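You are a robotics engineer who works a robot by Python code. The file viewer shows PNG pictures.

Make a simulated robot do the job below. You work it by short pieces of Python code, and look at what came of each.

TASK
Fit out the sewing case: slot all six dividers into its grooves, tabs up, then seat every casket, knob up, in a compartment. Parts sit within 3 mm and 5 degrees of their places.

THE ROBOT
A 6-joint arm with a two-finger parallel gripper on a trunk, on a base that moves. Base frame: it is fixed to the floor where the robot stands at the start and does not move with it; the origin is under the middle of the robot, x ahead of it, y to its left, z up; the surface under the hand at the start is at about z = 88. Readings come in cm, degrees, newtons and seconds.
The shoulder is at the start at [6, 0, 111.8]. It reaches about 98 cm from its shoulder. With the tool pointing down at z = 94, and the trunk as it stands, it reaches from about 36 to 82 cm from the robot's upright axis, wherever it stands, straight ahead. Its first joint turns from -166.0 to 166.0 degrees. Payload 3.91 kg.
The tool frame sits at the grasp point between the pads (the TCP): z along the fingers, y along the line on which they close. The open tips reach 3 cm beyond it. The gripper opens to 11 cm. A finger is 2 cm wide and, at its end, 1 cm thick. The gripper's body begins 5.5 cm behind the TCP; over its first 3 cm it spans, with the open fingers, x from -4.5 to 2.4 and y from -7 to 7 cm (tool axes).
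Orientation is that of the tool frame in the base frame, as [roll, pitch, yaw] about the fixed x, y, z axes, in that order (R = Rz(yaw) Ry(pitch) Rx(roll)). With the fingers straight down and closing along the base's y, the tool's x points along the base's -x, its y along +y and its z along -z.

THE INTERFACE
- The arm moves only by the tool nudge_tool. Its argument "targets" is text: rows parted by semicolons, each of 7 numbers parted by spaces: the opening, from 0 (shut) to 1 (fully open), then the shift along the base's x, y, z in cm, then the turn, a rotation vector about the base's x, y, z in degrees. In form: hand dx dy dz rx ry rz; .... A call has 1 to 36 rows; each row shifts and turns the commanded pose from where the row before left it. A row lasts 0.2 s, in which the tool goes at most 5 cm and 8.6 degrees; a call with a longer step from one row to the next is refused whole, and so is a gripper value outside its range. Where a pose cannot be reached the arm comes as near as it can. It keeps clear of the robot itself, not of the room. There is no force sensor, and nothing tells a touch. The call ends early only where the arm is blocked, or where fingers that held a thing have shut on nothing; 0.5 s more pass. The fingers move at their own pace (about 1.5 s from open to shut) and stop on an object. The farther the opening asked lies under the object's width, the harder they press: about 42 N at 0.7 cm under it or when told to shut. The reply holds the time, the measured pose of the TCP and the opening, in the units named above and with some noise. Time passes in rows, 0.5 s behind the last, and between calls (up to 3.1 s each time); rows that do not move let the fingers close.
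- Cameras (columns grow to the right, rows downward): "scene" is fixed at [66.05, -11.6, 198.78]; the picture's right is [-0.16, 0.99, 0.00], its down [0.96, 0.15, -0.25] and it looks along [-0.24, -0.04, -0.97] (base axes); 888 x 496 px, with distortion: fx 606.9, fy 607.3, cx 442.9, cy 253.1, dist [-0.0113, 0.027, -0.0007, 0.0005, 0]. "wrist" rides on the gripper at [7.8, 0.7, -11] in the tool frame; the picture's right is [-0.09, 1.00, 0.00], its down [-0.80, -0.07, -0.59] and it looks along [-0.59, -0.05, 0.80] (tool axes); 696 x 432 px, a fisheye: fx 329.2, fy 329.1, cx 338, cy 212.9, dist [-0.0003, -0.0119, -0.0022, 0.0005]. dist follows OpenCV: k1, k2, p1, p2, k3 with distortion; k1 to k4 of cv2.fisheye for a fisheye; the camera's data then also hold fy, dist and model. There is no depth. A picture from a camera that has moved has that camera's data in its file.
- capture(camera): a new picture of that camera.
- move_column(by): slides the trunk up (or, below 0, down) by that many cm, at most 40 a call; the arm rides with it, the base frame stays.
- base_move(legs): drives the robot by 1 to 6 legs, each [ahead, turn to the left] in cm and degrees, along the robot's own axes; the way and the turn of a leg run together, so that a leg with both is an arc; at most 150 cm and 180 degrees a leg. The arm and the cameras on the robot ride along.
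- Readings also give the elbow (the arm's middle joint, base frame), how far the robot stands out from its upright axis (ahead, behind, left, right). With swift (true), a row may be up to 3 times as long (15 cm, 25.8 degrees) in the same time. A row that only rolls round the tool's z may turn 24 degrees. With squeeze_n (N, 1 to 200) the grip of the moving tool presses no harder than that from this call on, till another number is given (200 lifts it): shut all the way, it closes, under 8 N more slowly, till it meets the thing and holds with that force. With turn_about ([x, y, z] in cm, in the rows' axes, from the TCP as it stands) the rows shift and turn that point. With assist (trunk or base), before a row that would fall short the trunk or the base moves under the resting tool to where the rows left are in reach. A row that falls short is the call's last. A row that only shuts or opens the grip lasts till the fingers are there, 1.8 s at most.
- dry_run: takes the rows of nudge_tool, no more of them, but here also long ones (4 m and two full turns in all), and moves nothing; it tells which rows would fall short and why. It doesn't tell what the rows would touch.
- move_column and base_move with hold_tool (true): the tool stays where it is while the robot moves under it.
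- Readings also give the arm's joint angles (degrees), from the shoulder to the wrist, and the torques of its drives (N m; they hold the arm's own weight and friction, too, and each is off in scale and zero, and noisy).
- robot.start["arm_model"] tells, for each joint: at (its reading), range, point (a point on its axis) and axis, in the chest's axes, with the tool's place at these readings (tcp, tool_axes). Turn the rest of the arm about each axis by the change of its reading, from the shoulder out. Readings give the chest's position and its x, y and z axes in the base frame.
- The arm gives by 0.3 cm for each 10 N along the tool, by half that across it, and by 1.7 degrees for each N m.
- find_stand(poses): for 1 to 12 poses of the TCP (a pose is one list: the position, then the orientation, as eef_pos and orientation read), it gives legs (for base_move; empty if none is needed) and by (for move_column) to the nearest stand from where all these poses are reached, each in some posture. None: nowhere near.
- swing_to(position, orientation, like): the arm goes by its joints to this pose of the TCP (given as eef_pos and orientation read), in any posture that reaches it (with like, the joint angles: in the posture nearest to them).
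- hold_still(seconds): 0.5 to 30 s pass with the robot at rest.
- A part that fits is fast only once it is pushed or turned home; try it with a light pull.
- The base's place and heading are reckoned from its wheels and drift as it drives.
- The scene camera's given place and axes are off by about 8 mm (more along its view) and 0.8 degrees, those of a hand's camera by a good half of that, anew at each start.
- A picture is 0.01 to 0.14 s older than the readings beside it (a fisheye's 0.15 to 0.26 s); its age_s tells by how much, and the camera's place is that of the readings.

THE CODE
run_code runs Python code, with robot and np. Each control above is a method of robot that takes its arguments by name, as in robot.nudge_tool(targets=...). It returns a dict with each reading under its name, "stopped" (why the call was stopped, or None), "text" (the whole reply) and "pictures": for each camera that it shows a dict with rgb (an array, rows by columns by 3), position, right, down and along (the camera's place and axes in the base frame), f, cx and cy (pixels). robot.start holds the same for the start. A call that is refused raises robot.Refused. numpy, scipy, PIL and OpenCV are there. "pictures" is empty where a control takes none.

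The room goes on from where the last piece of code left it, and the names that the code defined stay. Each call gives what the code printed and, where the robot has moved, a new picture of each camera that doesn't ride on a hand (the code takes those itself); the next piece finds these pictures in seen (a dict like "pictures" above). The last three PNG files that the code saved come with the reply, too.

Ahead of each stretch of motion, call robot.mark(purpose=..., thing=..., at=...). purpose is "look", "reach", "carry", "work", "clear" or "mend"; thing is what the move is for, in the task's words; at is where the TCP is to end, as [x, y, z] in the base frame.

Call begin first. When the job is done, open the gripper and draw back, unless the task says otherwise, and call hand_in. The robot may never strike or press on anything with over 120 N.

Request:
begin()

```text
The code runs in /workdir/runs/start0.
time: 0.0
eef_pos: [26.74, -38.69, 113.81]
orientation: [179.9, 0.0, -180.0]
width: 10.99
joint angles: [61.9, 9.7, 0.0, 112.1, 0.0, 58.1, -61.9]
joint torques: [0.1, -14.66, -0.36, -8.79, -0.06, -0.02, -0.07]
elbow: [10.93, -9.44, 150.64]
trunk travel left (down, up): [-54.3, 6.7]
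robot x, y, heading: [0.08, -0.15, 0.0]
stands out: [32.1, 26.0, 26.3, 45.7]
chest position: [-0.09, 0.04, 111.83]
chest axes: [[1.0, 0.0, 0.0], [0.0, 1.0, 0.0], [0.0, 0.0, 1.0]]
at 0 s; pictures: scene
```

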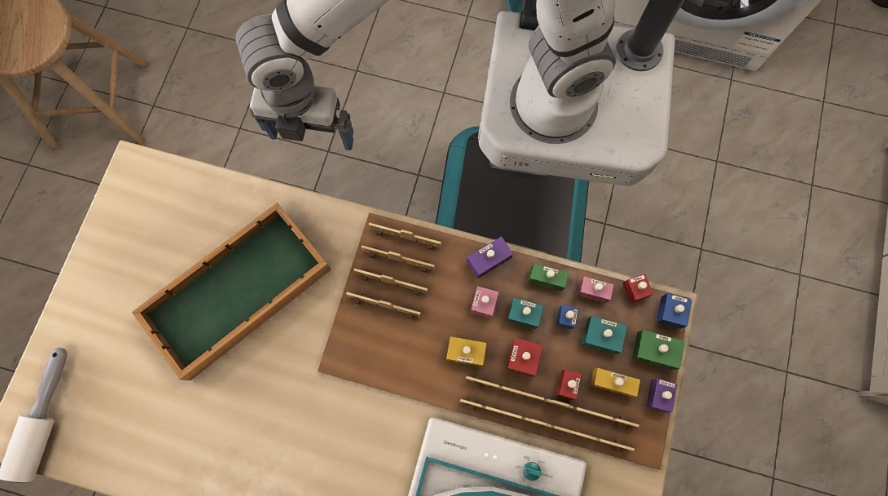

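```python
import cv2, json
from PIL import Image
s=robot.start
print(s.keys())
print(s['text'])
print(s['arm_model'])
for k,v in s['pictures'].items():
    print(k,{a:(b if a!='rgb' else b.shape) for a,b in v.items()})
im=s['pictures']['scene']['rgb']
def save(name,im,box=None,sc=1):
    if box: im=im[box[1]:box[3],box[0]:box[2]]
    if sc!=1: im=cv2.resize(im,None,fx=sc,fy=sc,interpolation=cv2.INTER_CUBIC)
    Image.fromarray(np.clip(im,0,255).astype(np.uint8)).save(name)
save('a.png',im,(120,190,350,390),5)
save('b.png',im,(310,200,710,480),3.5)
w=robot.capture(camera='wrist')
print(w.keys()); print(w['text'])
print({a:(b if a!='rgb' else b.shape) for a,b in w['pictures']['wrist'].items()})
save('c.png',w['pictures']['wrist']['rgb'],None,2)
```

```text
dict_keys(['stopped', 'text', 'time', 'eef_pos', 'orientation', 'width', 'joint angles', 'joint torques', 'elbow', 'trunk travel left (down, up)', 'robot x, y, heading', 'stands out', 'chest position', 'chest axes', 'pictures', 'arm_model'])
time: 0.0
eef_pos: [26.74, -38.69, 113.81]
orientation: [179.9, 0.0, -180.0]
width: 10.99
joint angles: [61.9, 9.7, 0.0, 112.1, 0.0, 58.1, -61.9]
joint torques: [0.1, -14.66, -0.36, -8.79, -0.06, -0.02, -0.07]
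elbow: [10.93, -9.44, 150.64]
trunk travel left (down, up): [-54.3, 6.7]
robot x, y, heading: [0.08, -0.15, 0.0]
stands out: [32.1, 26.0, 26.3, 45.7]
chest position: [-0.09, 0.04, 111.83]
chest axes: [[1.0, 0.0, 0.0], [0.0, 1.0, 0.0], [0.0, 0.0, 1.0]]
{'at': [61.87, 9.75, 0.0, 112.12, 0.0, 58.13, -61.87], 'range': [[-164.0, 164.0], [-84.0, 118.0], [0.0, 0.0], [2.0, 147.0], [-164.0, 164.0], [-115.0, 115.0], [-172.0, 172.0]], 'point': [[6.0, 0.0, -15.98], [6.0, 0.0, 0.02], [6.96, -1.79, 11.84], [10.95, -9.25, 38.8], [16.63, -19.88, 35.76], [26.7, -38.72, 22.47], [26.7, -38.72, 15.47]], 'axis': [[0.0, 0.0, -1.0], [0.8818, 0.4715, 0.0], [0.0, 0.0, 0.0], [0.8818, 0.4715, 0.0], [0.4005, -0.7489, -0.528], [0.8818, 0.4716, 0.0], [0.0, -0.0001, -1.0]], 'slides': [False, False, False, False, False, False, False], 'tcp': [26.7, -38.73, 1.97], 'tool_axes': [[-1.0, -0.0001, 0.0], [-0.0001, 1.0, -0.0001], [0.0, -0.0001, -1.0]]}
scene {'position': array([ 66.05, -11.6 , 198.78]), 'right': array([-0.157 ,  0.9876,  0.    ]), 'down': array([ 0.957 ,  0.1522, -0.2469]), 'along': array([-0.2438, -0.0388, -0.969 ]), 'f': 606.9, 'cx': 442.9, 'cy': 253.1, 'fy': 607.3, 'dist': array([-0.0113,  0.027 , -0.0007,  0.0005,  0.    ]), 'model': 'radial', 'age_s': 0.128, 'rgb': (496, 888, 3)}
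wrist {'position': array([ 18.87, -38.  , 124.81]), 'right': array([8.790e-02, 9.961e-01, 5.000e-04]), 'down': array([ 0.8011, -0.071 ,  0.5942]), 'along': array([ 0.5919, -0.0519, -0.8042]), 'f': 329.2, 'cx': 338.0, 'cy': 212.9, 'fy': 329.1, 'dist': array([-0.0003, -0.0119, -0.0022,  0.0005]), 'model': 'fisheye', 'age_s': 0.185, 'rgb': (432, 696, 3)}
dict_keys(['stopped', 'text', 'taken', 'pictures'])
taken
{'position': array([ 18.87, -38.  , 124.81]), 'right': array([8.790e-02, 9.961e-01, 5.000e-04]), 'down': array([ 0.8011, -0.071 ,  0.5942]), 'along': array([ 0.5919, -0.0519, -0.8042]), 'f': 329.2, 'cx': 338.0, 'cy': 212.9, 'fy': 329.1, 'dist': array([-0.0003, -0.0119, -0.0022,  0.0005]), 'model': 'fisheye', 'age_s': 0.185, 'rgb': (432, 696, 3)}
at 0 s; pictures: a.png, b.png, c.png
```

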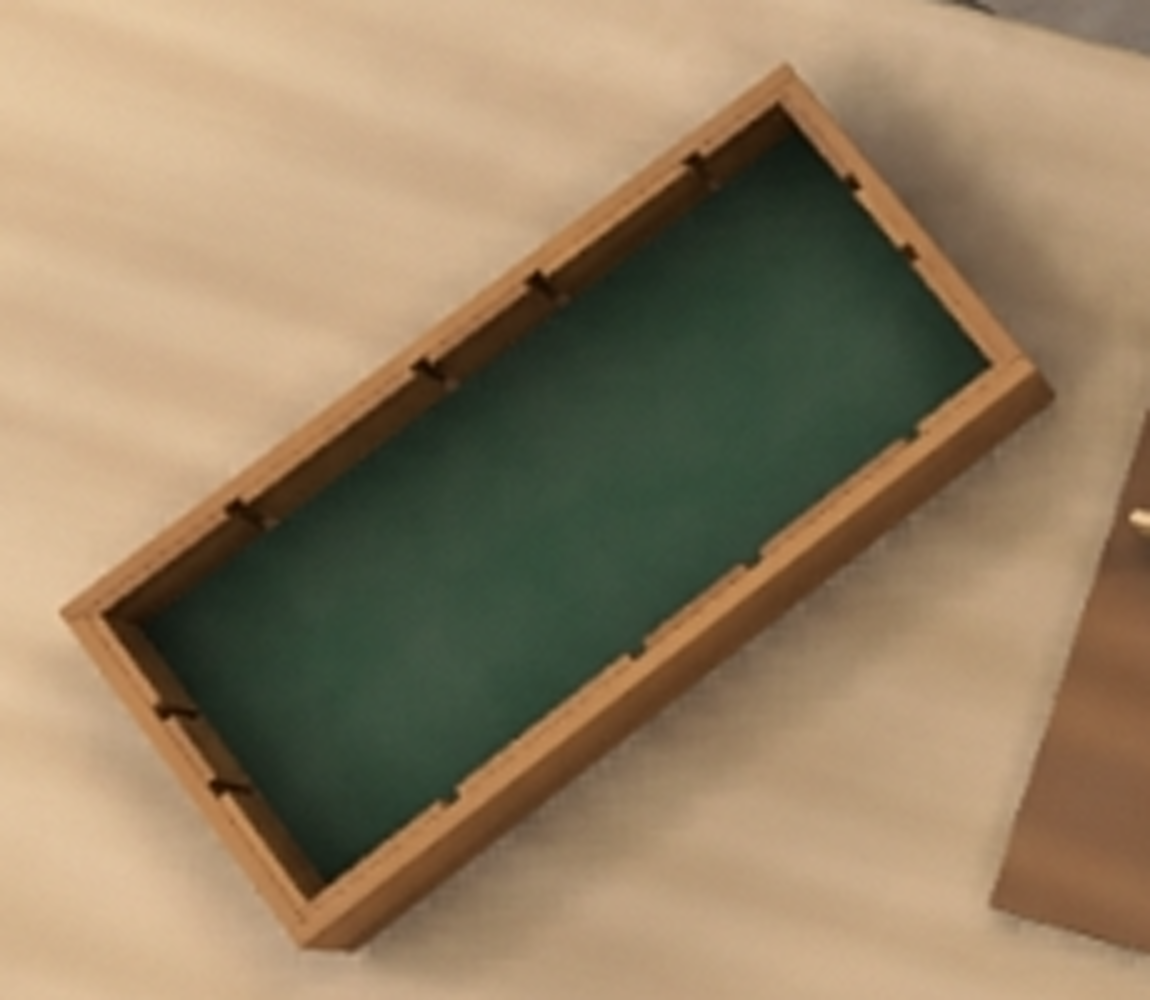

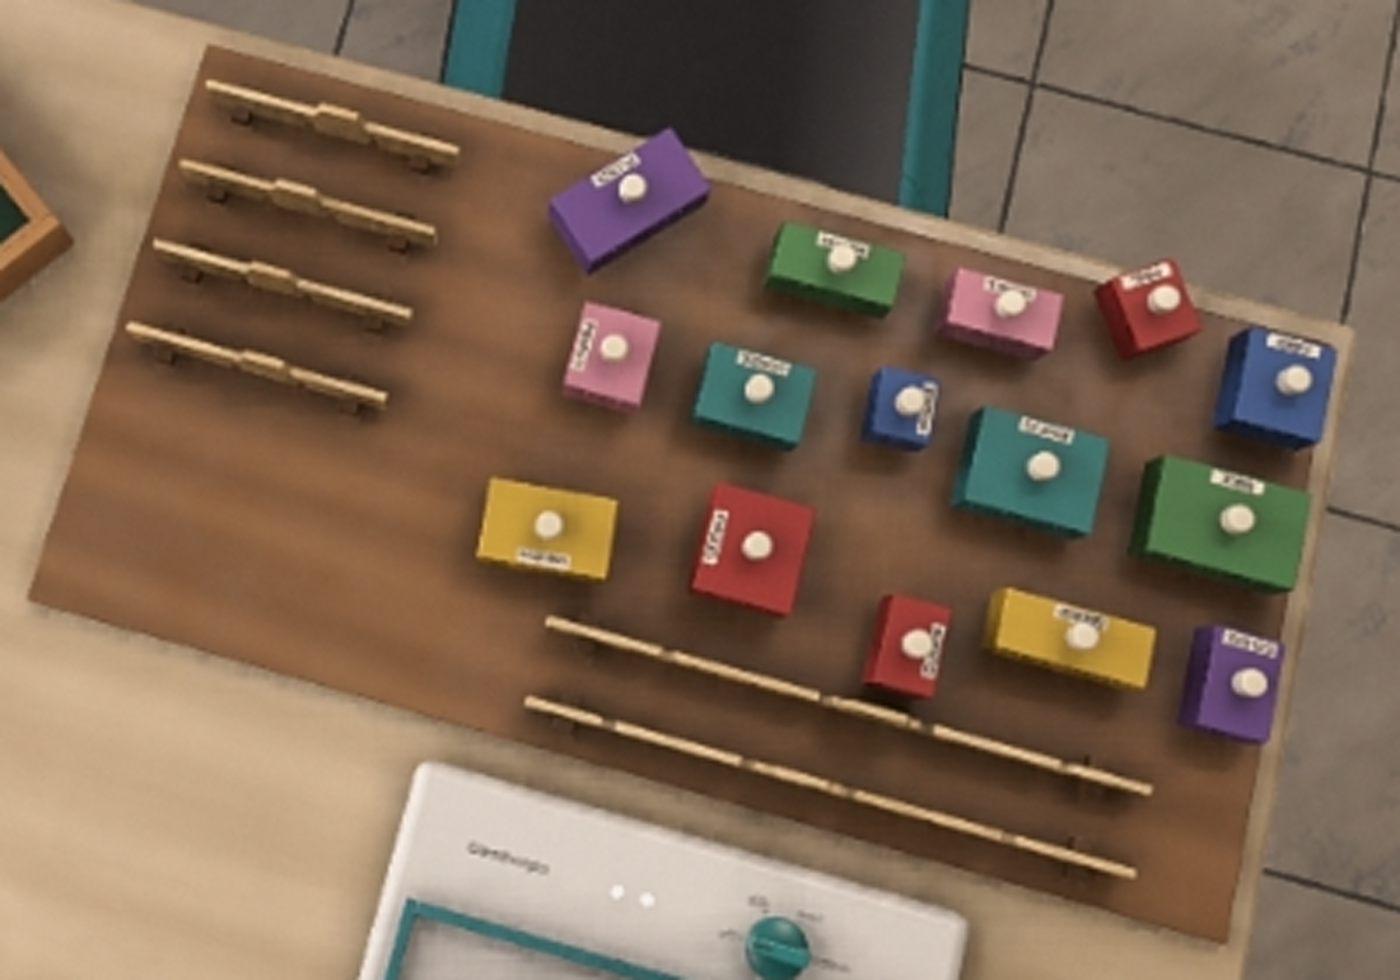

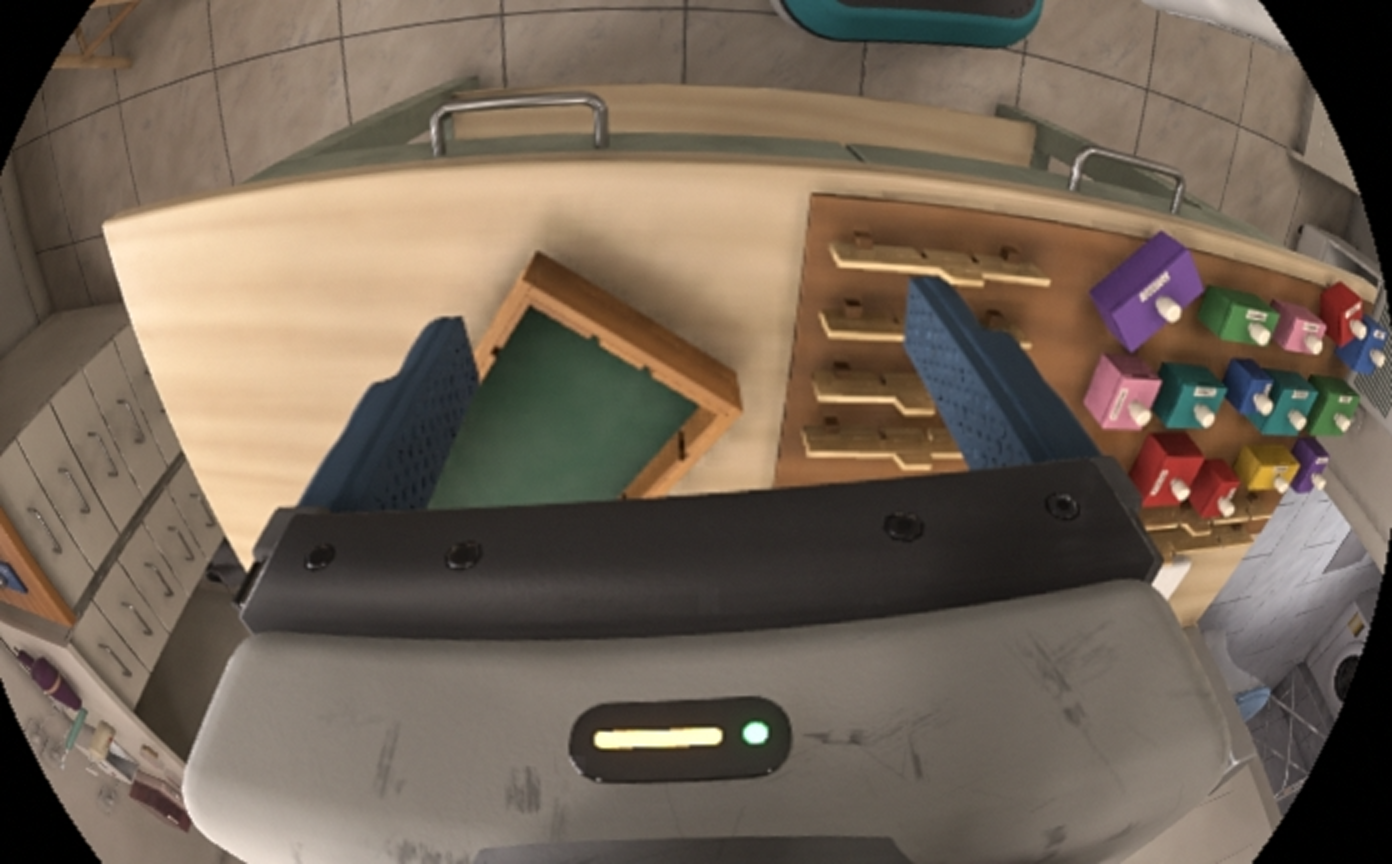

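```python
import time
from scipy.spatial.transform import Rotation as Rot
def avg(cam,n=8):
    ps=[robot.capture(camera=cam)['pictures'][cam] for i in range(n)]
    p=dict(ps[-1]); st=np.array([q['rgb'].astype(np.float32) for q in ps]); p['rgb']=st.mean(0); p['noise']=st.std(0).mean()
    for k in ['position','right','down','along']:
        p[k+'_all']=np.array([q[k] for q in ps]); p[k]=p[k+'_all'].mean(0)
    return p
t=time.time()
S0=avg('scene',16); W0=avg('wrist',8)
print(time.time()-t,S0['noise'],W0['noise'],W0['position_all'],W0['along_all'])
save('a.png',S0['rgb'],(335,210,455,330),9)
save('b.png',S0['rgb'],(450,365,650,460),7)
save('c.png',W0['rgb'],(390,100,550,250),8)
```

```text
16.716569662094116 0.7289487 6.770893 [[ 18.87 -38.   124.81]
 [ 18.87 -38.   124.81]
 [ 18.87 -38.   124.81]
 [ 18.87 -38.   124.81]
 [ 18.87 -38.   124.81]
 [ 18.87 -38.   124.81]
 [ 18.87 -38.   124.81]
 [ 18.87 -38.   124.81]] [[ 0.5919 -0.0519 -0.8042]
 [ 0.5919 -0.0519 -0.8042]
 [ 0.5919 -0.0519 -0.8042]
 [ 0.5919 -0.0519 -0.8042]
 [ 0.5919 -0.0519 -0.8042]
 [ 0.5919 -0.0519 -0.8042]
 [ 0.5919 -0.0519 -0.8042]
 [ 0.5919 -0.0519 -0.8042]]
at 0 s; pictures: a.png, b.png, c.png
```

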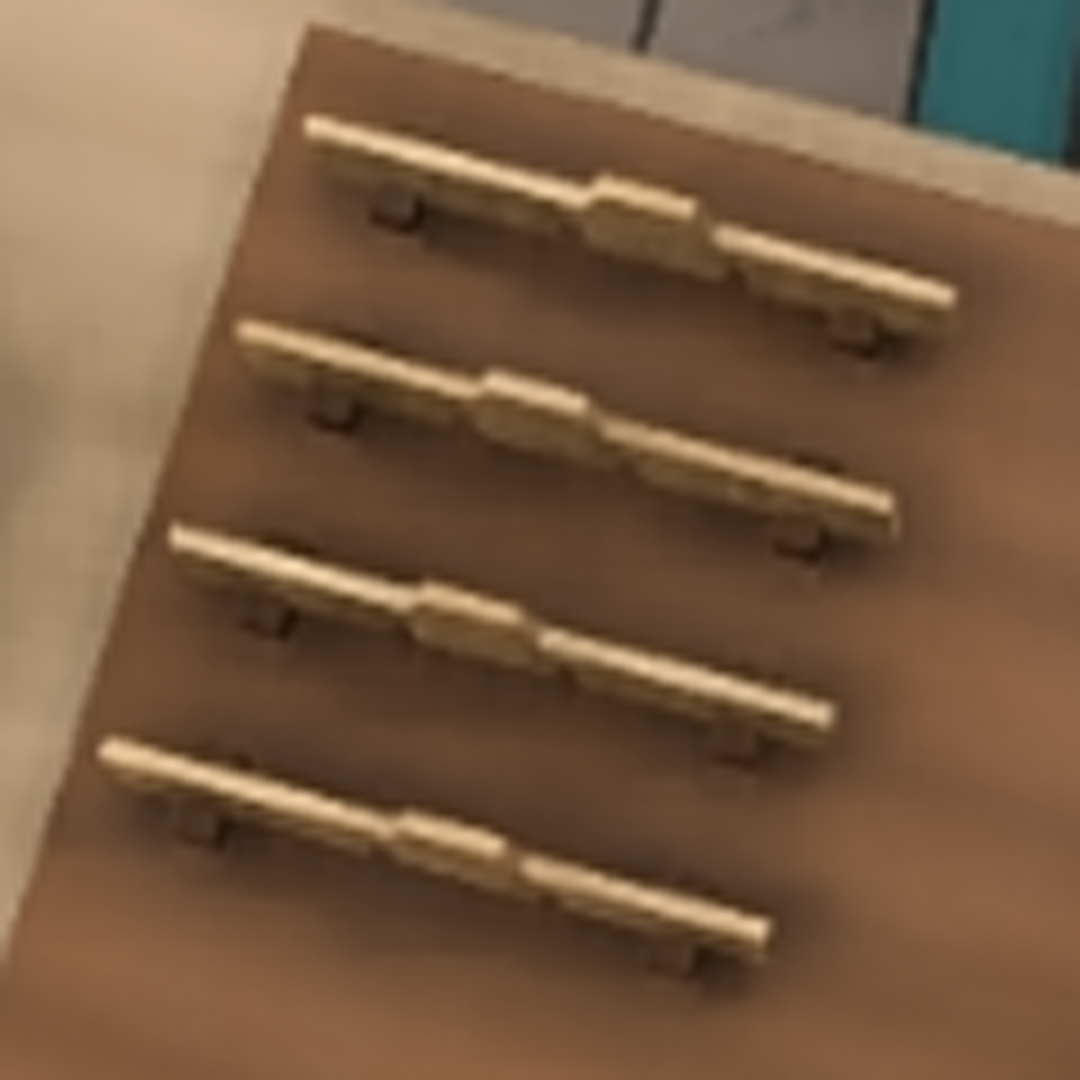

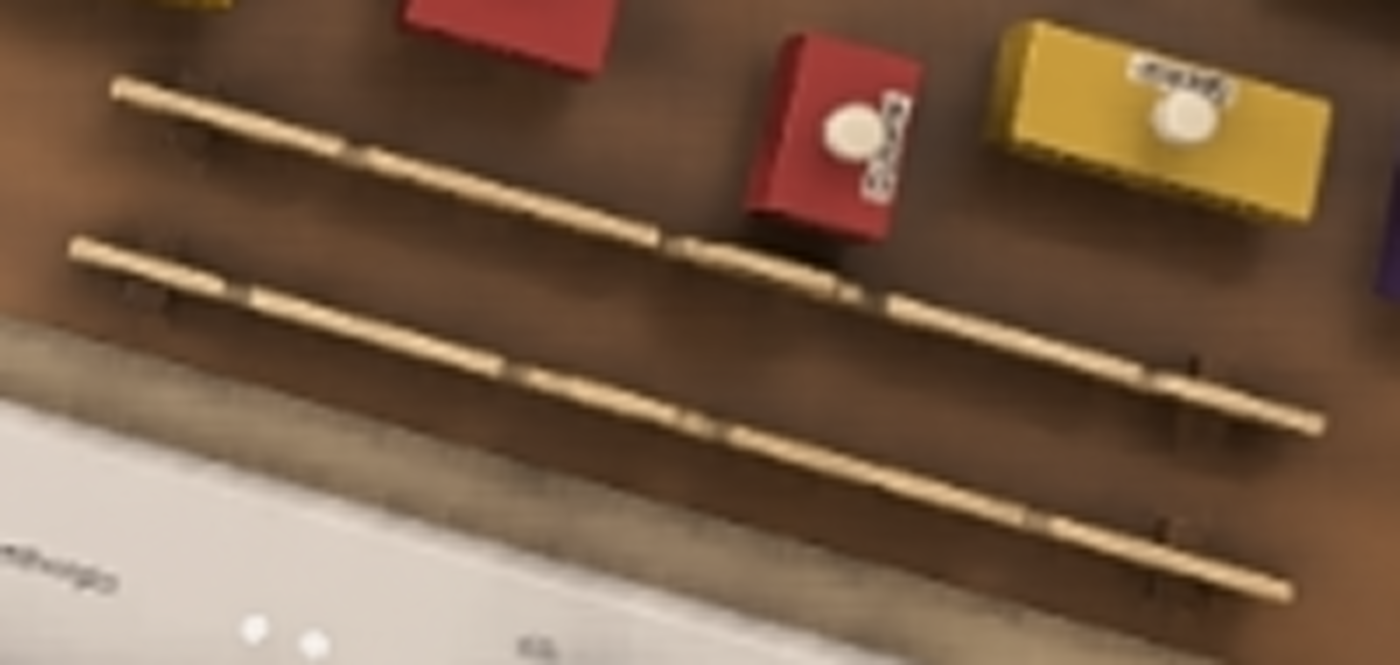

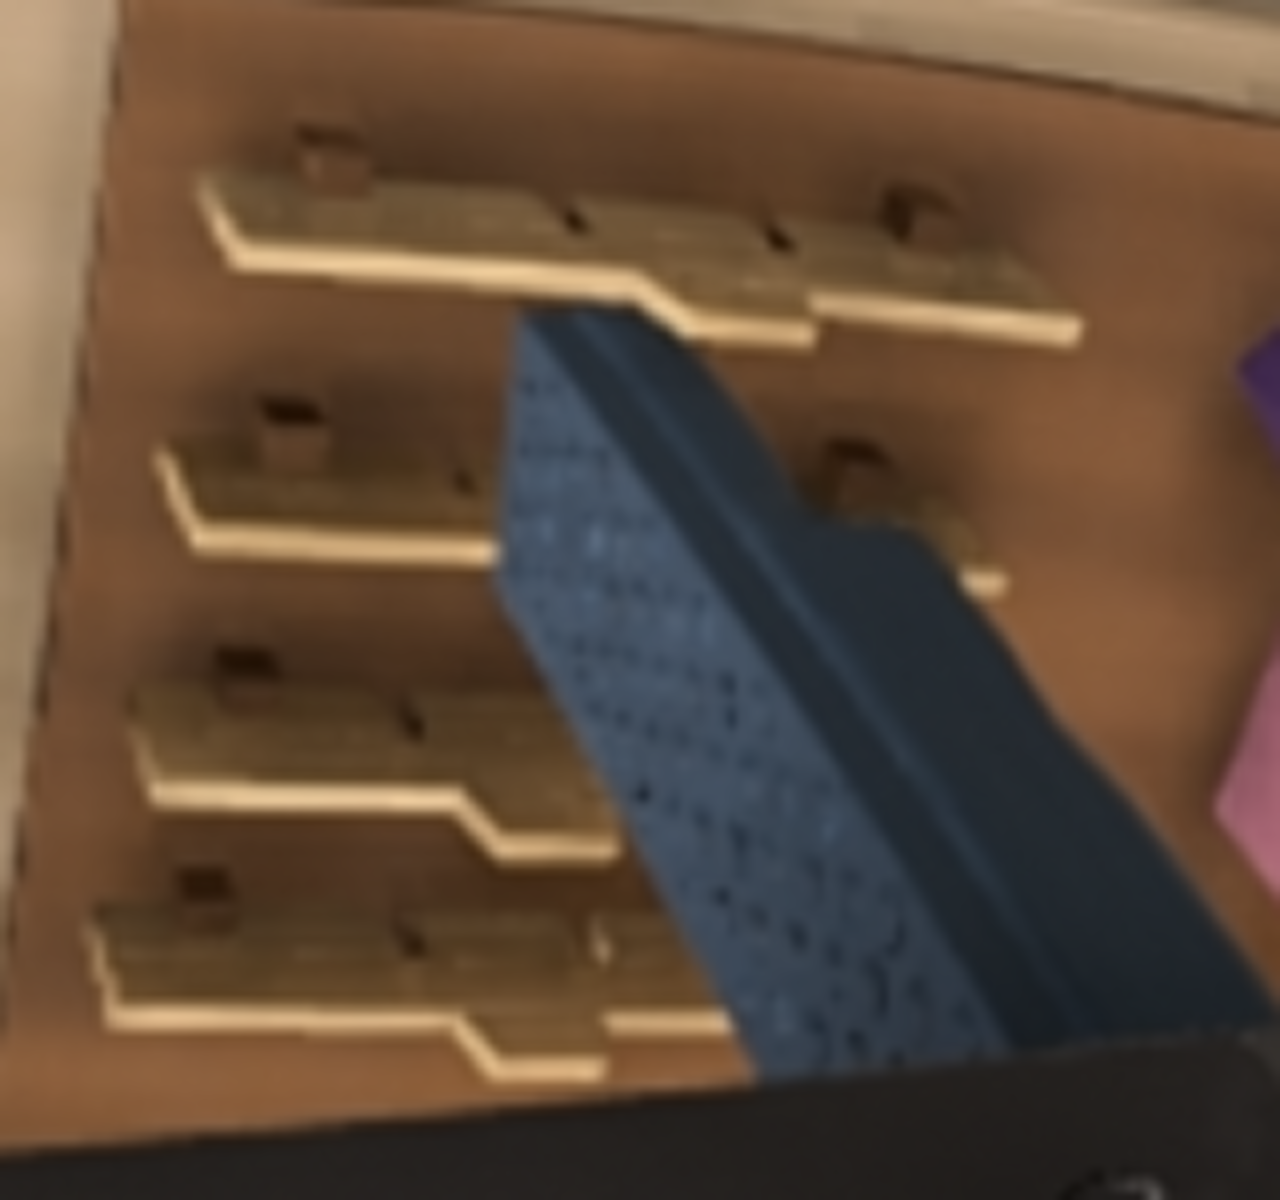

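```python
from scipy.optimize import least_squares
from scipy import ndimage as ndi
def camR(p):
    M=np.array([p['right'],p['down'],p['along']]).T
    U,_,Vt=np.linalg.svd(M); return U@Vt
def proj_c(p,Xc):
    Xc=np.atleast_2d(Xc); d=p['dist']
    if p['model']=='fisheye':
        r=np.hypot(Xc[:,0],Xc[:,1])+1e-12; th=np.arctan2(r,Xc[:,2])
        td=th*(1+d[0]*th**2+d[1]*th**4+d[2]*th**6+d[3]*th**8)
        x=Xc[:,0]/r*td; y=Xc[:,1]/r*td
    else:
        a=Xc[:,0]/Xc[:,2]; b=Xc[:,1]/Xc[:,2]; r2=a*a+b*b
        k=1+d[0]*r2+d[1]*r2**2+d[4]*r2**3
        x=a*k+2*d[2]*a*b+d[3]*(r2+2*a*a); y=b*k+d[2]*(r2+2*b*b)+2*d[3]*a*b
    return np.c_[p['f']*x+p['cx'],p['fy']*y+p['cy']]
def ray_c(p,uv):
    uv=np.atleast_2d(np.array(uv,float)); d=p['dist']
    x=(uv[:,0]-p['cx'])/p['f']; y=(uv[:,1]-p['cy'])/p['fy']
    if p['model']=='fisheye':
        td=np.hypot(x,y)+1e-12; th=td.copy()
        for i in range(20): th=td/(1+d[0]*th**2+d[1]*th**4+d[2]*th**6+d[3]*th**8)
        return np.c_[np.sin(th)*x/td,np.sin(th)*y/td,np.cos(th)]
    K=np.array([[p['f'],0,p['cx']],[0,p['fy'],p['cy']],[0,0,1]])
    u=cv2.undistortPoints(uv.reshape(-1,1,2),K,np.array(d)).reshape(-1,2)
    v=np.c_[u,np.ones(len(u))]; return v/np.linalg.norm(v,axis=1)[:,None]
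def pose(p): return camR(p),np.array(p['position'],float)
def proj(p,X):
    R,t=pose(p); return proj_c(p,(np.atleast_2d(X)-t)@R)
def rays(p,uv):
    R,t=pose(p); return t,ray_c(p,uv)@R.T
def onz(p,uv,z):
    t,d=rays(p,uv); return t+d*((z-t[2])/d[:,2])[:,None]
def tri(obs):
    A=np.zeros((3,3));b=np.zeros(3)
    for p,uv in obs:
        t,d=rays(p,uv); d=d[0]; M=np.eye(3)-np.outer(d,d); A+=M;b+=M@t
    X=np.linalg.solve(A,b)
    return X,[np.round(proj(p,X)[0]-uv,2) for p,uv in obs]
def un(box,sc,pts): # zoomed px -> original px
    return (np.array(pts,float)+0.5)/sc-0.5+np.array(box[:2])
np.set_printoptions(precision=2,suppress=True,linewidth=160)
A=lambda q:un((335,210),9,q); C=lambda q:un((390,100),8,q)
print('d1 L',tri([(S0,A([305,125])),(W0,C([232,255]))]))
print('d1 R',tri([(S0,A([955,297])),(W0,C([1080,330]))]))
print('tab L',tri([(S0,A([600,185])),(W0,C([685,327]))]))
print('tab R',tri([(S0,A([695,208])),(W0,C([815,337]))]))
print('d4 L',tri([(S0,A([100,747])),(W0,C([108,1017]))]))
print('mat',tri([(S0,A([308,22])),(W0,un((0,0),2,[812,194]))]))
print('table',tri([(S0,np.array([120,141])),(W0,un((0,0),2,[104,224]))]))
print('case',tri([(S0,un((120,190),5,[787,63])),(W0,un((0,0),2,[524,280]))]))
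print('case',tri([(S0,un((120,190),5,[1035,366])),(W0,un((0,0),2,[742,410]))]))
B=lambda q:un((450,365),7,q)
print(onz(S0,B([[112,87],[355,153],[668,242],[765,268],[873,300],[1150,378],[1323,425]]),92))
print(onz(S0,B([[70,246],[238,293],[515,372],[630,403],[715,430],[1037,520],[1292,592]]),92))
print(onz(S0,un((120,190),5,[[787,63],[1035,366],[302,945],[60,612]]),92.5))
```

```text
d1 L (array([ 34.54, -30.27,  88.78]), [array([ 3.3 , -1.17]), array([-4.69,  2.73])])
d1 R (array([ 35.98, -16.05,  89.56]), [array([ 3.98, -2.79]), array([-5.4 ,  3.84])])
tab L (array([ 35.23, -23.66,  90.62]), [array([ 3.65, -1.91]), array([-5.2 ,  3.36])])
tab R (array([ 35.4 , -21.59,  90.82]), [array([ 3.88, -2.24]), array([-5.5 ,  3.67])])
d4 L (array([ 48.48, -31.89,  89.27]), [array([ 2.97, -0.53]), array([-3.51,  1.62])])
mat (array([ 31.21, -31.22,  85.33]), [array([ 3.36, -1.28]), array([-4.72,  2.92])])
table (array([ 23.79, -85.64,  84.4 ]), [array([-2.03, -2.84]), array([3.16, 0.78])])
case (array([ 33.55, -48.61,  89.13]), [array([1.02, 0.18]), array([-1.52,  0.46])])
case (array([ 43.74, -36.36,  90.02]), [array([ 2.67, -0.29]), array([-3.42,  1.51])])
[[60.36 -8.54 92.  ]
 [61.   -2.41 92.  ]
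 [61.91  5.44 92.  ]
 [62.16  7.85 92.  ]
 [62.5  10.54 92.  ]
 [63.28 17.37 92.  ]
 [63.72 21.61 92.  ]]
[[64.3  -8.99 92.  ]
 [64.76 -4.78 92.  ]
 [65.55  2.13 92.  ]
 [65.83  4.97 92.  ]
 [66.14  7.08 92.  ]
 [67.   14.98 92.  ]
 [67.69 21.17 92.  ]]
[[ 34.55 -47.66  92.5 ]
 [ 44.38 -36.26  92.5 ]
 [ 68.41 -57.02  92.5 ]
 [ 58.56 -68.49  92.5 ]]
at 0 s; pictures: none, as the robot has not moved
```

```python
save('a.png',S0['rgb'],(435,228,595,408),7)
save('b.png',S0['rgb'],(550,260,710,420),7)
P=[[57.7,-63.4,95,180,0,139],[63.3,-57,95,180,0,139],[58,26,95,180,0,180],[66,5,95,180,0,-96],[36,-22,95,180,0,84],[37,-6,95,180,0,180]]
r=robot.find_stand(poses=P); print(r['text'])
print(robot.dry_run(targets='1 31.6 -19.6 -18 0 0 49')['text'])
# base front, lower shelf, appliance
for z in (20,30): print(z,onz(W0,un((0,0),2,[[800,35],[1000,46],[455,100],[700,84],[1030,125]]),z))
print(onz(W0,un((0,0),2,[[475,78],[998,105]]),0))
for z in (88,95,100): print(z,onz(S0,[[431,418],[586,461]],z))
print(onz(S0,[[675,50],[755,70],[860,395],[145,65],[140,140]],0))
print(onz(S0,[[120,141],[696,293]],88))
```

```text
legs: [[0.0, -90.0], [15.0, 0.0], [0.0, 90.0]]
by: 0.0
would fall short: row 1 (row 1: the arm is stretched; short by 1.5 cm and 2.0 degrees; no clear posture reaches the last pose from here; it does with the base 20.0 cm ahead and 0.0 to the left; it does with the tool turned by [-20.0, -23.0, 0.0] degrees about the base axes; with assist the robot looks for a place from which the rows are in reach)
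20 [[ 24.07 -19.59  20.  ]
 [ 24.3   14.19  20.  ]
 [ 28.47 -74.24  20.  ]
 [ 31.31 -35.43  20.  ]
 [ 37.75  20.82  20.  ]]
30 [[ 23.58 -21.34  30.  ]
 [ 23.78   9.21  30.  ]
 [ 27.55 -70.78  30.  ]
 [ 30.12 -35.68  30.  ]
 [ 35.95  15.21  30.  ]]
[[ 26.77 -76.44  -0.  ]
 [ 37.67  24.19  -0.  ]]
88 [[ 68.13 -13.4   88.  ]
 [ 71.02  14.32  88.  ]]
95 [[ 68.   -13.29  95.  ]
 [ 70.71  12.68  95.  ]]
100 [[ 67.9  -13.2  100.  ]
 [ 70.48  11.51 100.  ]]
[[ -73.84   52.98    0.  ]
 [ -70.09   82.36    0.  ]
 [  41.28  118.89    0.  ]
 [ -37.08 -138.82    0.  ]
 [  -7.94 -132.37    0.  ]]
[[ 25.65 -82.75  88.  ]
 [ 38.36  31.5   88.  ]]
at 0 s; pictures: scene, a.png, b.png
```

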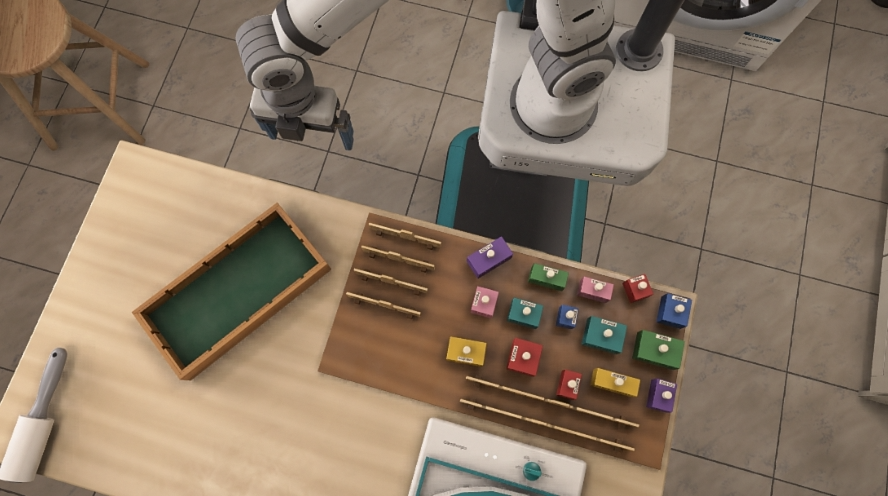

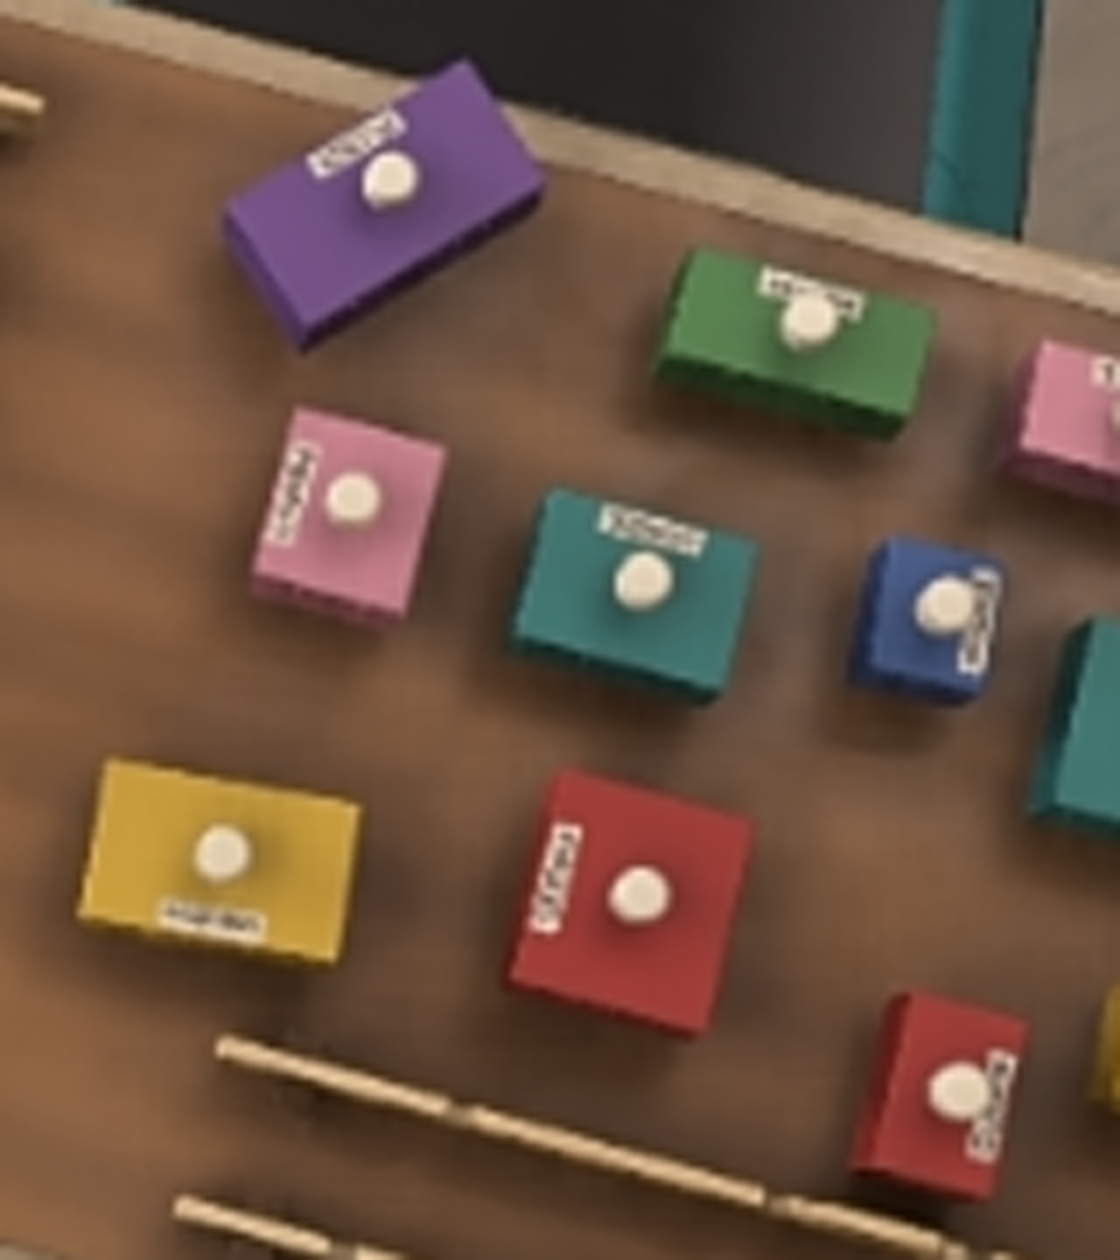

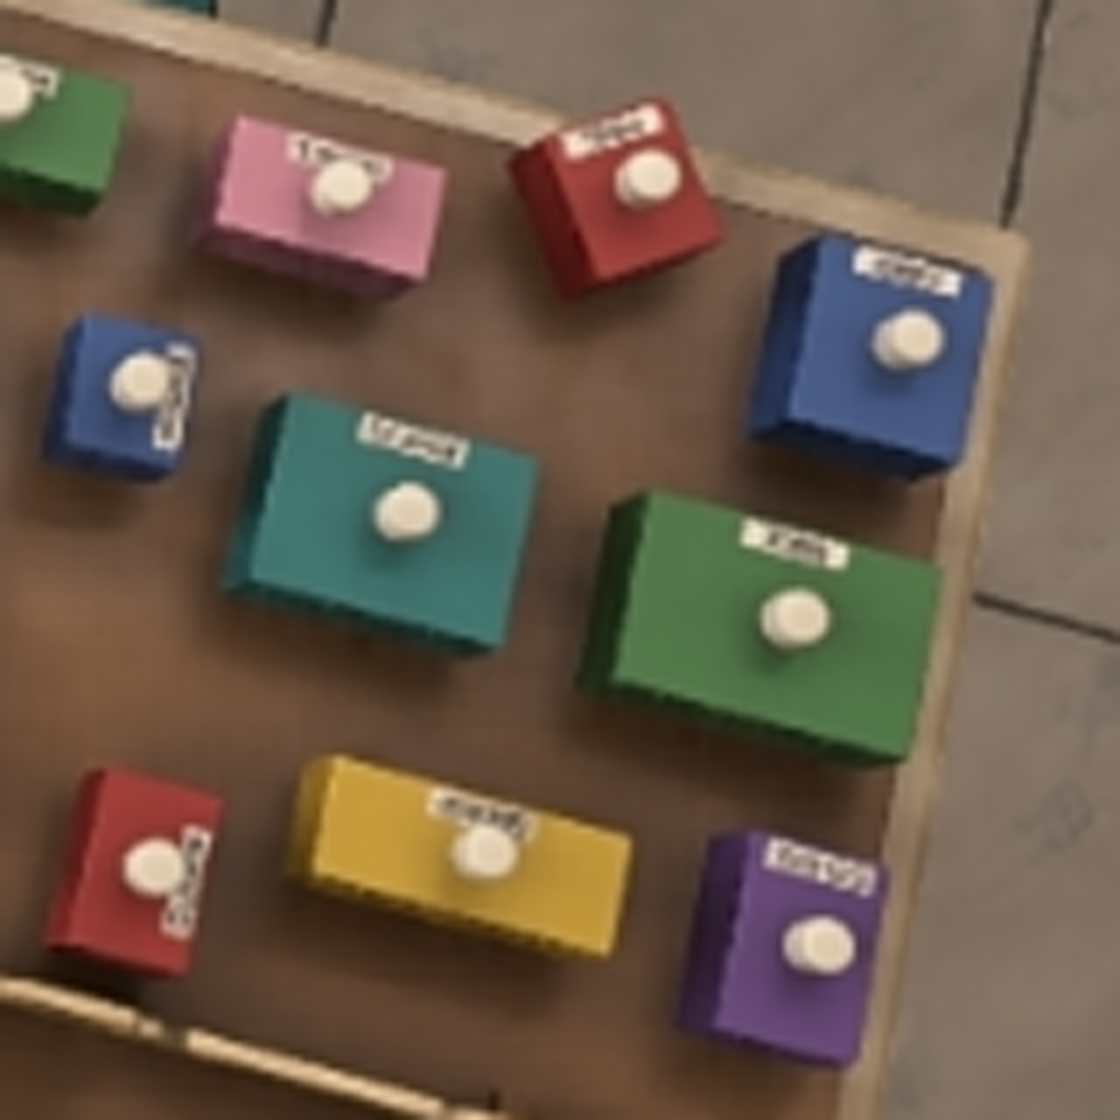

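```python
A=lambda q:un((435,228),7,q); B=lambda q:un((550,260),7,q)
cpx={
'purpleL':(A([[226,208],[467,57],[546,180],[306,334]]),A([390,178])),
'greenS':(A([[692,246],[937,309],[908,419],[663,354]]),A([809,319])),
'pinkM':(A([[296,406],[447,446],[405,611],[252,568]]),A([353,496])),
'tealM':(A([[553,487],[760,540],[724,687],[516,632]]),A([643,578])),
'blueS':(A([[893,537],[1006,560],[978,691],[866,666]]),A([946,603])),
'yellowM':(A([[106,758],[361,803],[334,964],[78,917]]),A([222,853])),
'redL':(A([[563,768],[755,821],[703,1034],[510,979]]),A([639,894])),
'redM':(A([[911,991],[1029,1020],[991,1194],[873,1164]]),A([959,1090])),
'pinkS':(B([[240,116],[447,168],[423,278],[215,226]]),B([342,185])),
'redS':(B([[541,142],[666,96],[724,237],[598,284]]),B([651,177])),
'blueM':(B([[822,234],[992,269],[959,465],[789,428]]),B([913,338])),
'tealL':(B([[289,393],[539,456],[500,643],[246,578]]),B([408,511])),
'greenL':(B([[654,490],[942,567],[906,757],[613,678]]),B([797,616])),
'yellowL':(B([[338,756],[633,836],[610,957],[311,873]]),B([486,851])),
'purpleM':(B([[751,830],[889,861],[855,1062],[714,1029]]),B([822,945])),
}
for k,(c,kn) in cpx.items():
    X=onz(S0,c,91.3); e=np.diff(np.r_[X,X[:1]],axis=0); L=np.linalg.norm(e,axis=1)
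    print(k,X.mean(0),np.round([(L[0]+L[2])/2,(L[1]+L[3])/2],2),round(np.degrees(np.arctan2(e[0,1]-e[2,1],e[0,0]-e[2,0])),1),onz(S0,kn,93.5))
X=onz(S0,un((120,190),5,[[787,63],[1035,366],[302,945],[60,612],[780,102],[992,364],[308,901],[103,614],[695,162],[538,280],[423,367],[237,508],[912,435],[752,561],[637,653],[450,798],[853,181],[910,252],[163,712],[218,786]]),91.5)
c=X[:4].mean(0); u=X[2]+X[3]-X[0]-X[1]; u/=np.linalg.norm(u); v=np.cross([0,0,1],u)
print(c,np.degrees(np.arctan2(u[1],u[0]))); print(np.c_[(X-c)@u,(X-c)@v])
save('a.png',W0['rgb'],(520,180,696,340),7)
```

```text
purpleL [38.07 -7.38 91.3 ] [7.56 3.9 ] 131.9 [[38.21 -7.44 93.5 ]]
greenS [40.03  3.69 91.3 ] [6.49 3.01] 83.9 [[40.2   3.57 93.5 ]]
pinkM [46.41 -7.16 91.3 ] [4.02 4.39] 83.5 [[46.51 -7.22 93.5 ]]
tealM [47.27  0.38 91.3 ] [5.42 3.89] 84.2 [[47.43  0.23 93.5 ]]
blueS [46.77  7.95 91.3 ] [2.9  3.44] 86.8 [[46.87  7.77 93.5 ]]
yellowM [55.79 -9.13 91.3 ] [6.5  4.05] 88.9 [[55.82 -9.15 93.5 ]]
redL [55.14  1.23 91.3 ] [4.96 5.46] 83.4 [[55.2  1.1 93.5]]
redM [58.58  9.6  91.3 ] [2.97 4.36] 85.1 [[58.66  9.35 93.5 ]]
pinkS [41.   12.51 91.3 ] [5.43 2.99] 84.5 [[41.17 12.26 93.5 ]]
redS [39.6  20.16 91.3 ] [3.55 3.89] 119.1 [[39.74 19.95 93.5 ]]
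blueM [42.69 26.99 91.3 ] [4.35 5.19] 86.7 [[42.82 26.74 93.5 ]]
tealL [48.96 14.85 91.3 ] [6.47 4.88] 84.5 [[49.11 14.66 93.5 ]]
greenL [50.09 24.66 91.3 ] [7.39 4.91] 83.7 [[50.19 24.35 93.5 ]]
yellowL [57.01 17.57 91.3 ] [7.5 3. ] 83.6 [[57.04 17.28 93.5 ]]
purpleM [57.9  25.79 91.3 ] [3.46 4.98] 86.2 [[58.   25.49 93.5 ]]
[ 51.34 -52.74  91.5 ] -40.880126132029474
[[-16.02  -7.6 ]
 [-16.05   7.6 ]
 [ 16.     7.63]
 [ 16.07  -7.63]
 [-14.91  -6.53]
 [-14.9    6.53]
 [ 15.     6.51]
 [ 14.93  -6.58]
 [-11.12  -6.67]
 [ -4.06  -6.71]
 [  1.04  -6.72]
 [  9.13  -6.72]
 [-11.09   6.77]
 [ -3.93   6.77]
 [  1.15   6.82]
 [  9.17   6.76]
 [-15.17  -2.31]
 [-15.15   1.22]
 [ 15.23  -2.27]
 [ 15.18   1.16]]
at 0 s; pictures: a.png
```

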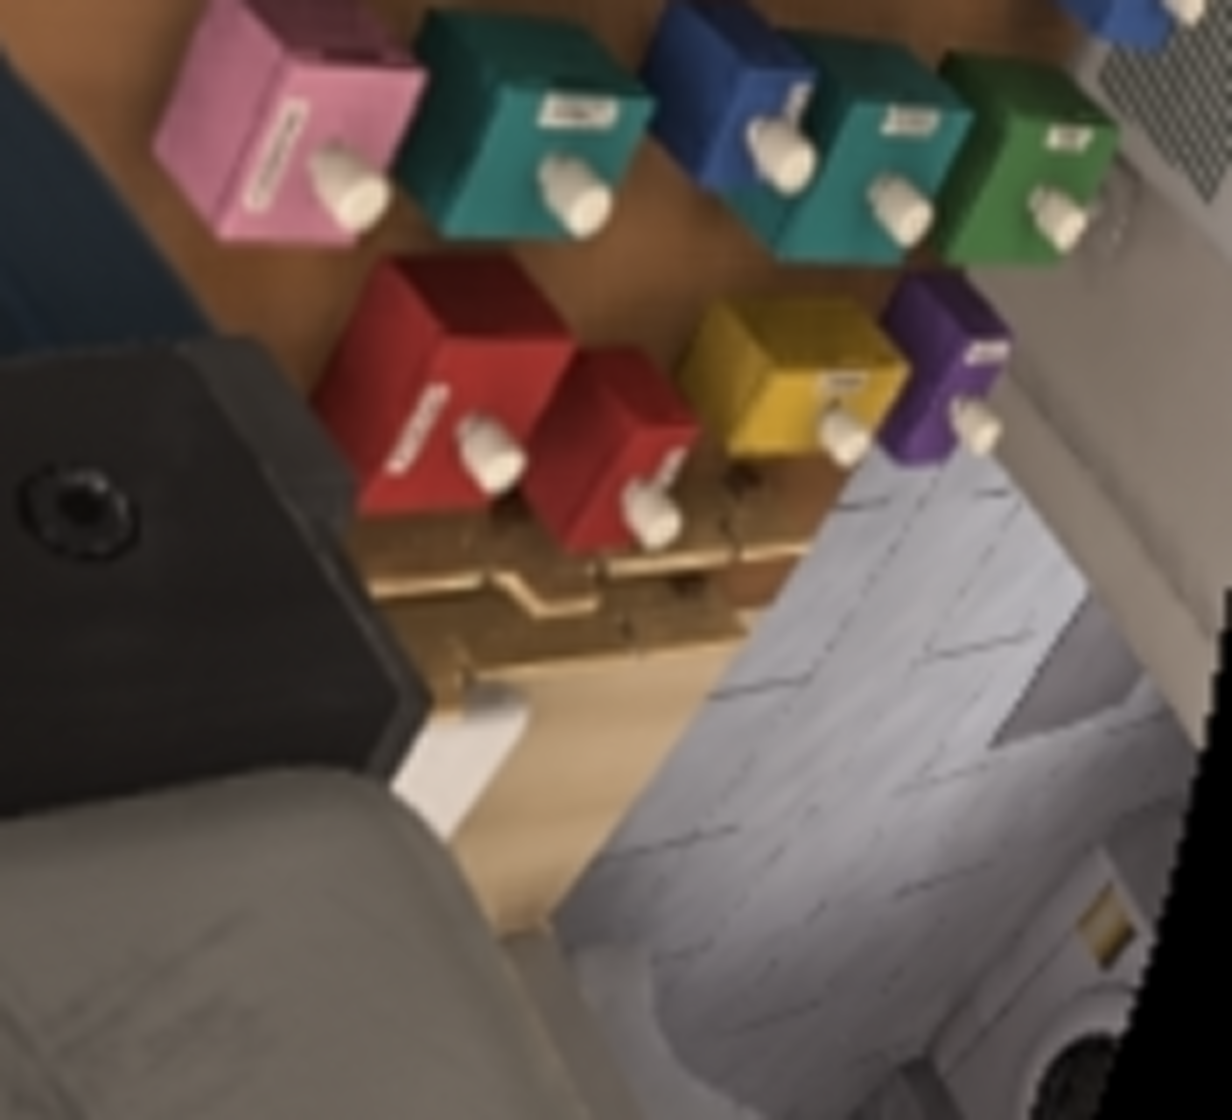

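```python
robot.mark(purpose='reach',thing='long divider',at=[20,-56,113.8])
r=robot.base_move(legs=[[-21,40],[0,-85],[19,39]])
print(r['text'])
W1=avg('wrist',8)
print({a:b for a,b in W1.items() if a in('position','right','down','along','noise')})
save('a.png',W1['rgb'],None,2)
print(robot.find_stand(poses=P)['text'])
```

```text
time: 8.3
eef_pos: [18.03, -57.91, 113.79]
orientation: [-180.0, 0.2, 172.7]
width: 10.99
joint angles: [62.0, 9.6, 0.0, 112.3, 0.3, 58.0, -62.3]
joint torques: [0.36, -14.46, -0.19, -8.59, -0.14, 0.0, -0.01]
elbow: [6.03, -26.66, 150.42]
trunk travel left (down, up): [-54.3, 6.7]
robot x, y, heading: [-3.75, -15.69, -7.4]
stands out: [32.0, 26.0, 26.3, 45.7]
chest position: [-3.53, -16.2, 111.79]
chest axes: [[0.9916, -0.1297, -0.0004], [0.1297, 0.9916, 0.0001], [0.0004, -0.0001, 1.0]]
{'position': array([ 10.3 , -56.21, 124.76]), 'right': array([ 0.21,  0.98, -0.  ]), 'down': array([ 0.78, -0.17,  0.6 ]), 'along': array([ 0.58, -0.13, -0.8 ]), 'noise': np.float32(2.8110242)}
legs: [[7.5, 0.0]]
by: -10.0
at 8 s; pictures: scene, a.png
```

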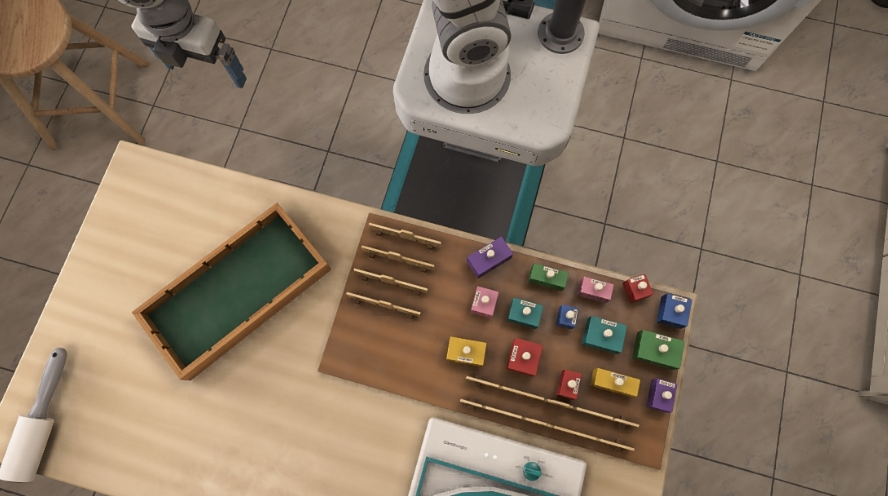

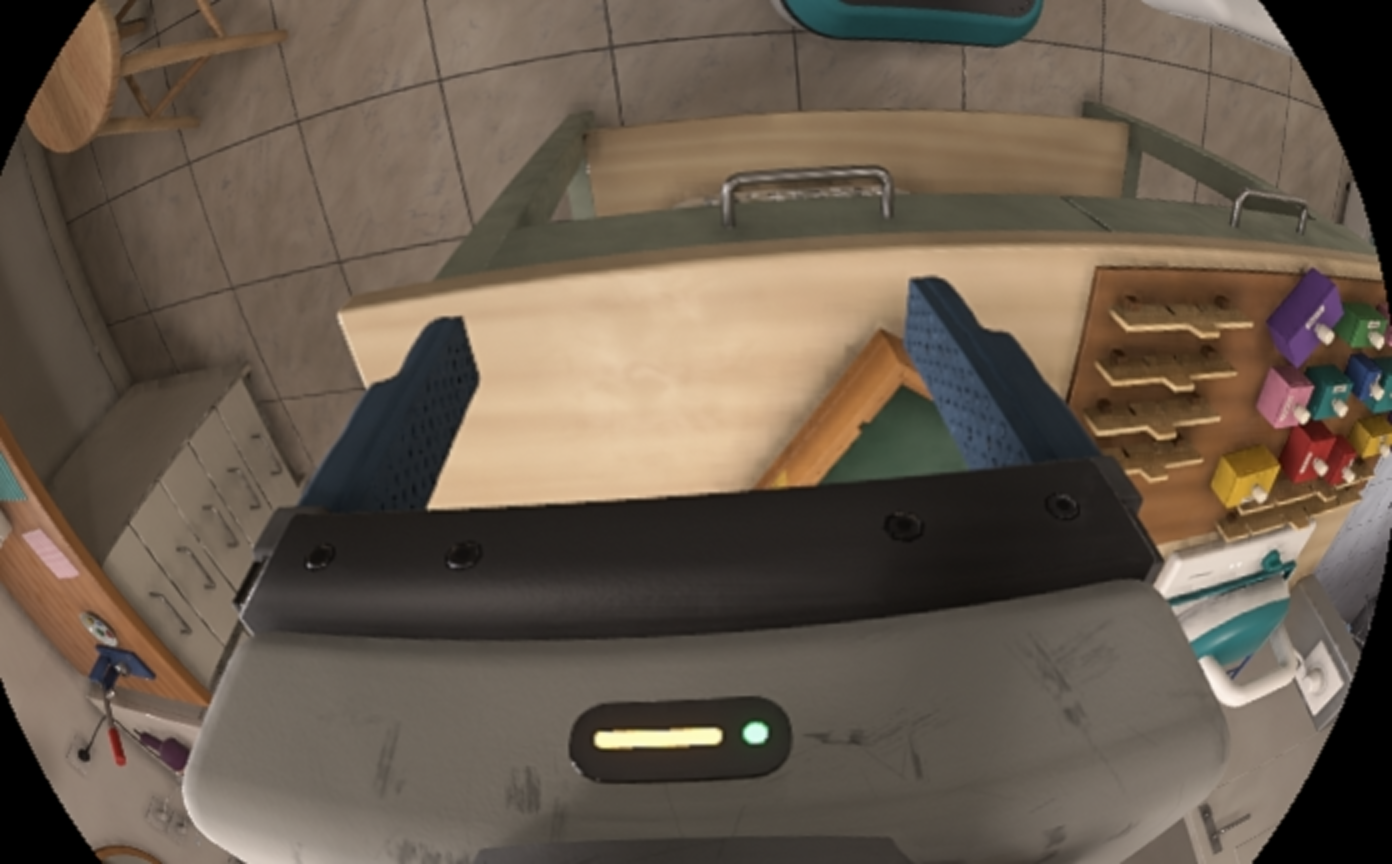

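```python
np.set_printoptions(precision=3,suppress=True,linewidth=160)
Z=lambda q:un((0,0),2,q)
for z in (86,87,88):
    print(z,onz(W0,Z([[812,194],[104,224]]),z).ravel(),onz(W1,Z([[1097,267],[338,313]]),z).ravel())
cur=np.array(r['eef_pos'])
for p,dy in [([57.7,-63.4,95],-34),([63.3,-57,95],-34),([64.8,-58,95],-34),([66,-59,95],-34),([64.8,-58,103],-34),([58,26,95],0),([60,28,103],0),([66,5,95],90),([36,-22,95],-90),([37,-6,95],0)]:
    d=np.array(p)-cur
    print(p,robot.dry_run(targets='1 %f %f %f 0 0 %f'%(*d,dy))['text'])
print({a:b for a,b in W1.items() if a in('position','right','down','along')})
```

```text
86 [ 30.644 -30.74   86.     23.249 -84.523  86.   ] [ 30.96  -29.69   86.     23.414 -83.885  86.   ]
87 [ 30.34  -30.927  87.     23.136 -83.324  87.   ] [ 30.427 -30.374  87.     23.076 -83.171  87.   ]
88 [ 30.037 -31.114  88.     23.023 -82.125  88.   ] [ 29.894 -31.058  88.     22.737 -82.457  88.   ]
[57.7, -63.4, 95] every row is in reach
[63.3, -57, 95] every row is in reach
[64.8, -58, 95] every row is in reach
[66, -59, 95] every row is in reach
[64.8, -58, 103] every row is in reach
[58, 26, 95] every row is in reach
[60, 28, 103] every row is in reach
[66, 5, 95] every row is in reach
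[36, -22, 95] every row is in reach
[37, -6, 95] every row is in reach
{'position': array([ 10.3 , -56.21, 124.76]), 'right': array([ 0.215,  0.977, -0.001]), 'down': array([ 0.784, -0.172,  0.597]), 'along': array([ 0.583, -0.129, -0.802])}
at 8 s; pictures: scene
```

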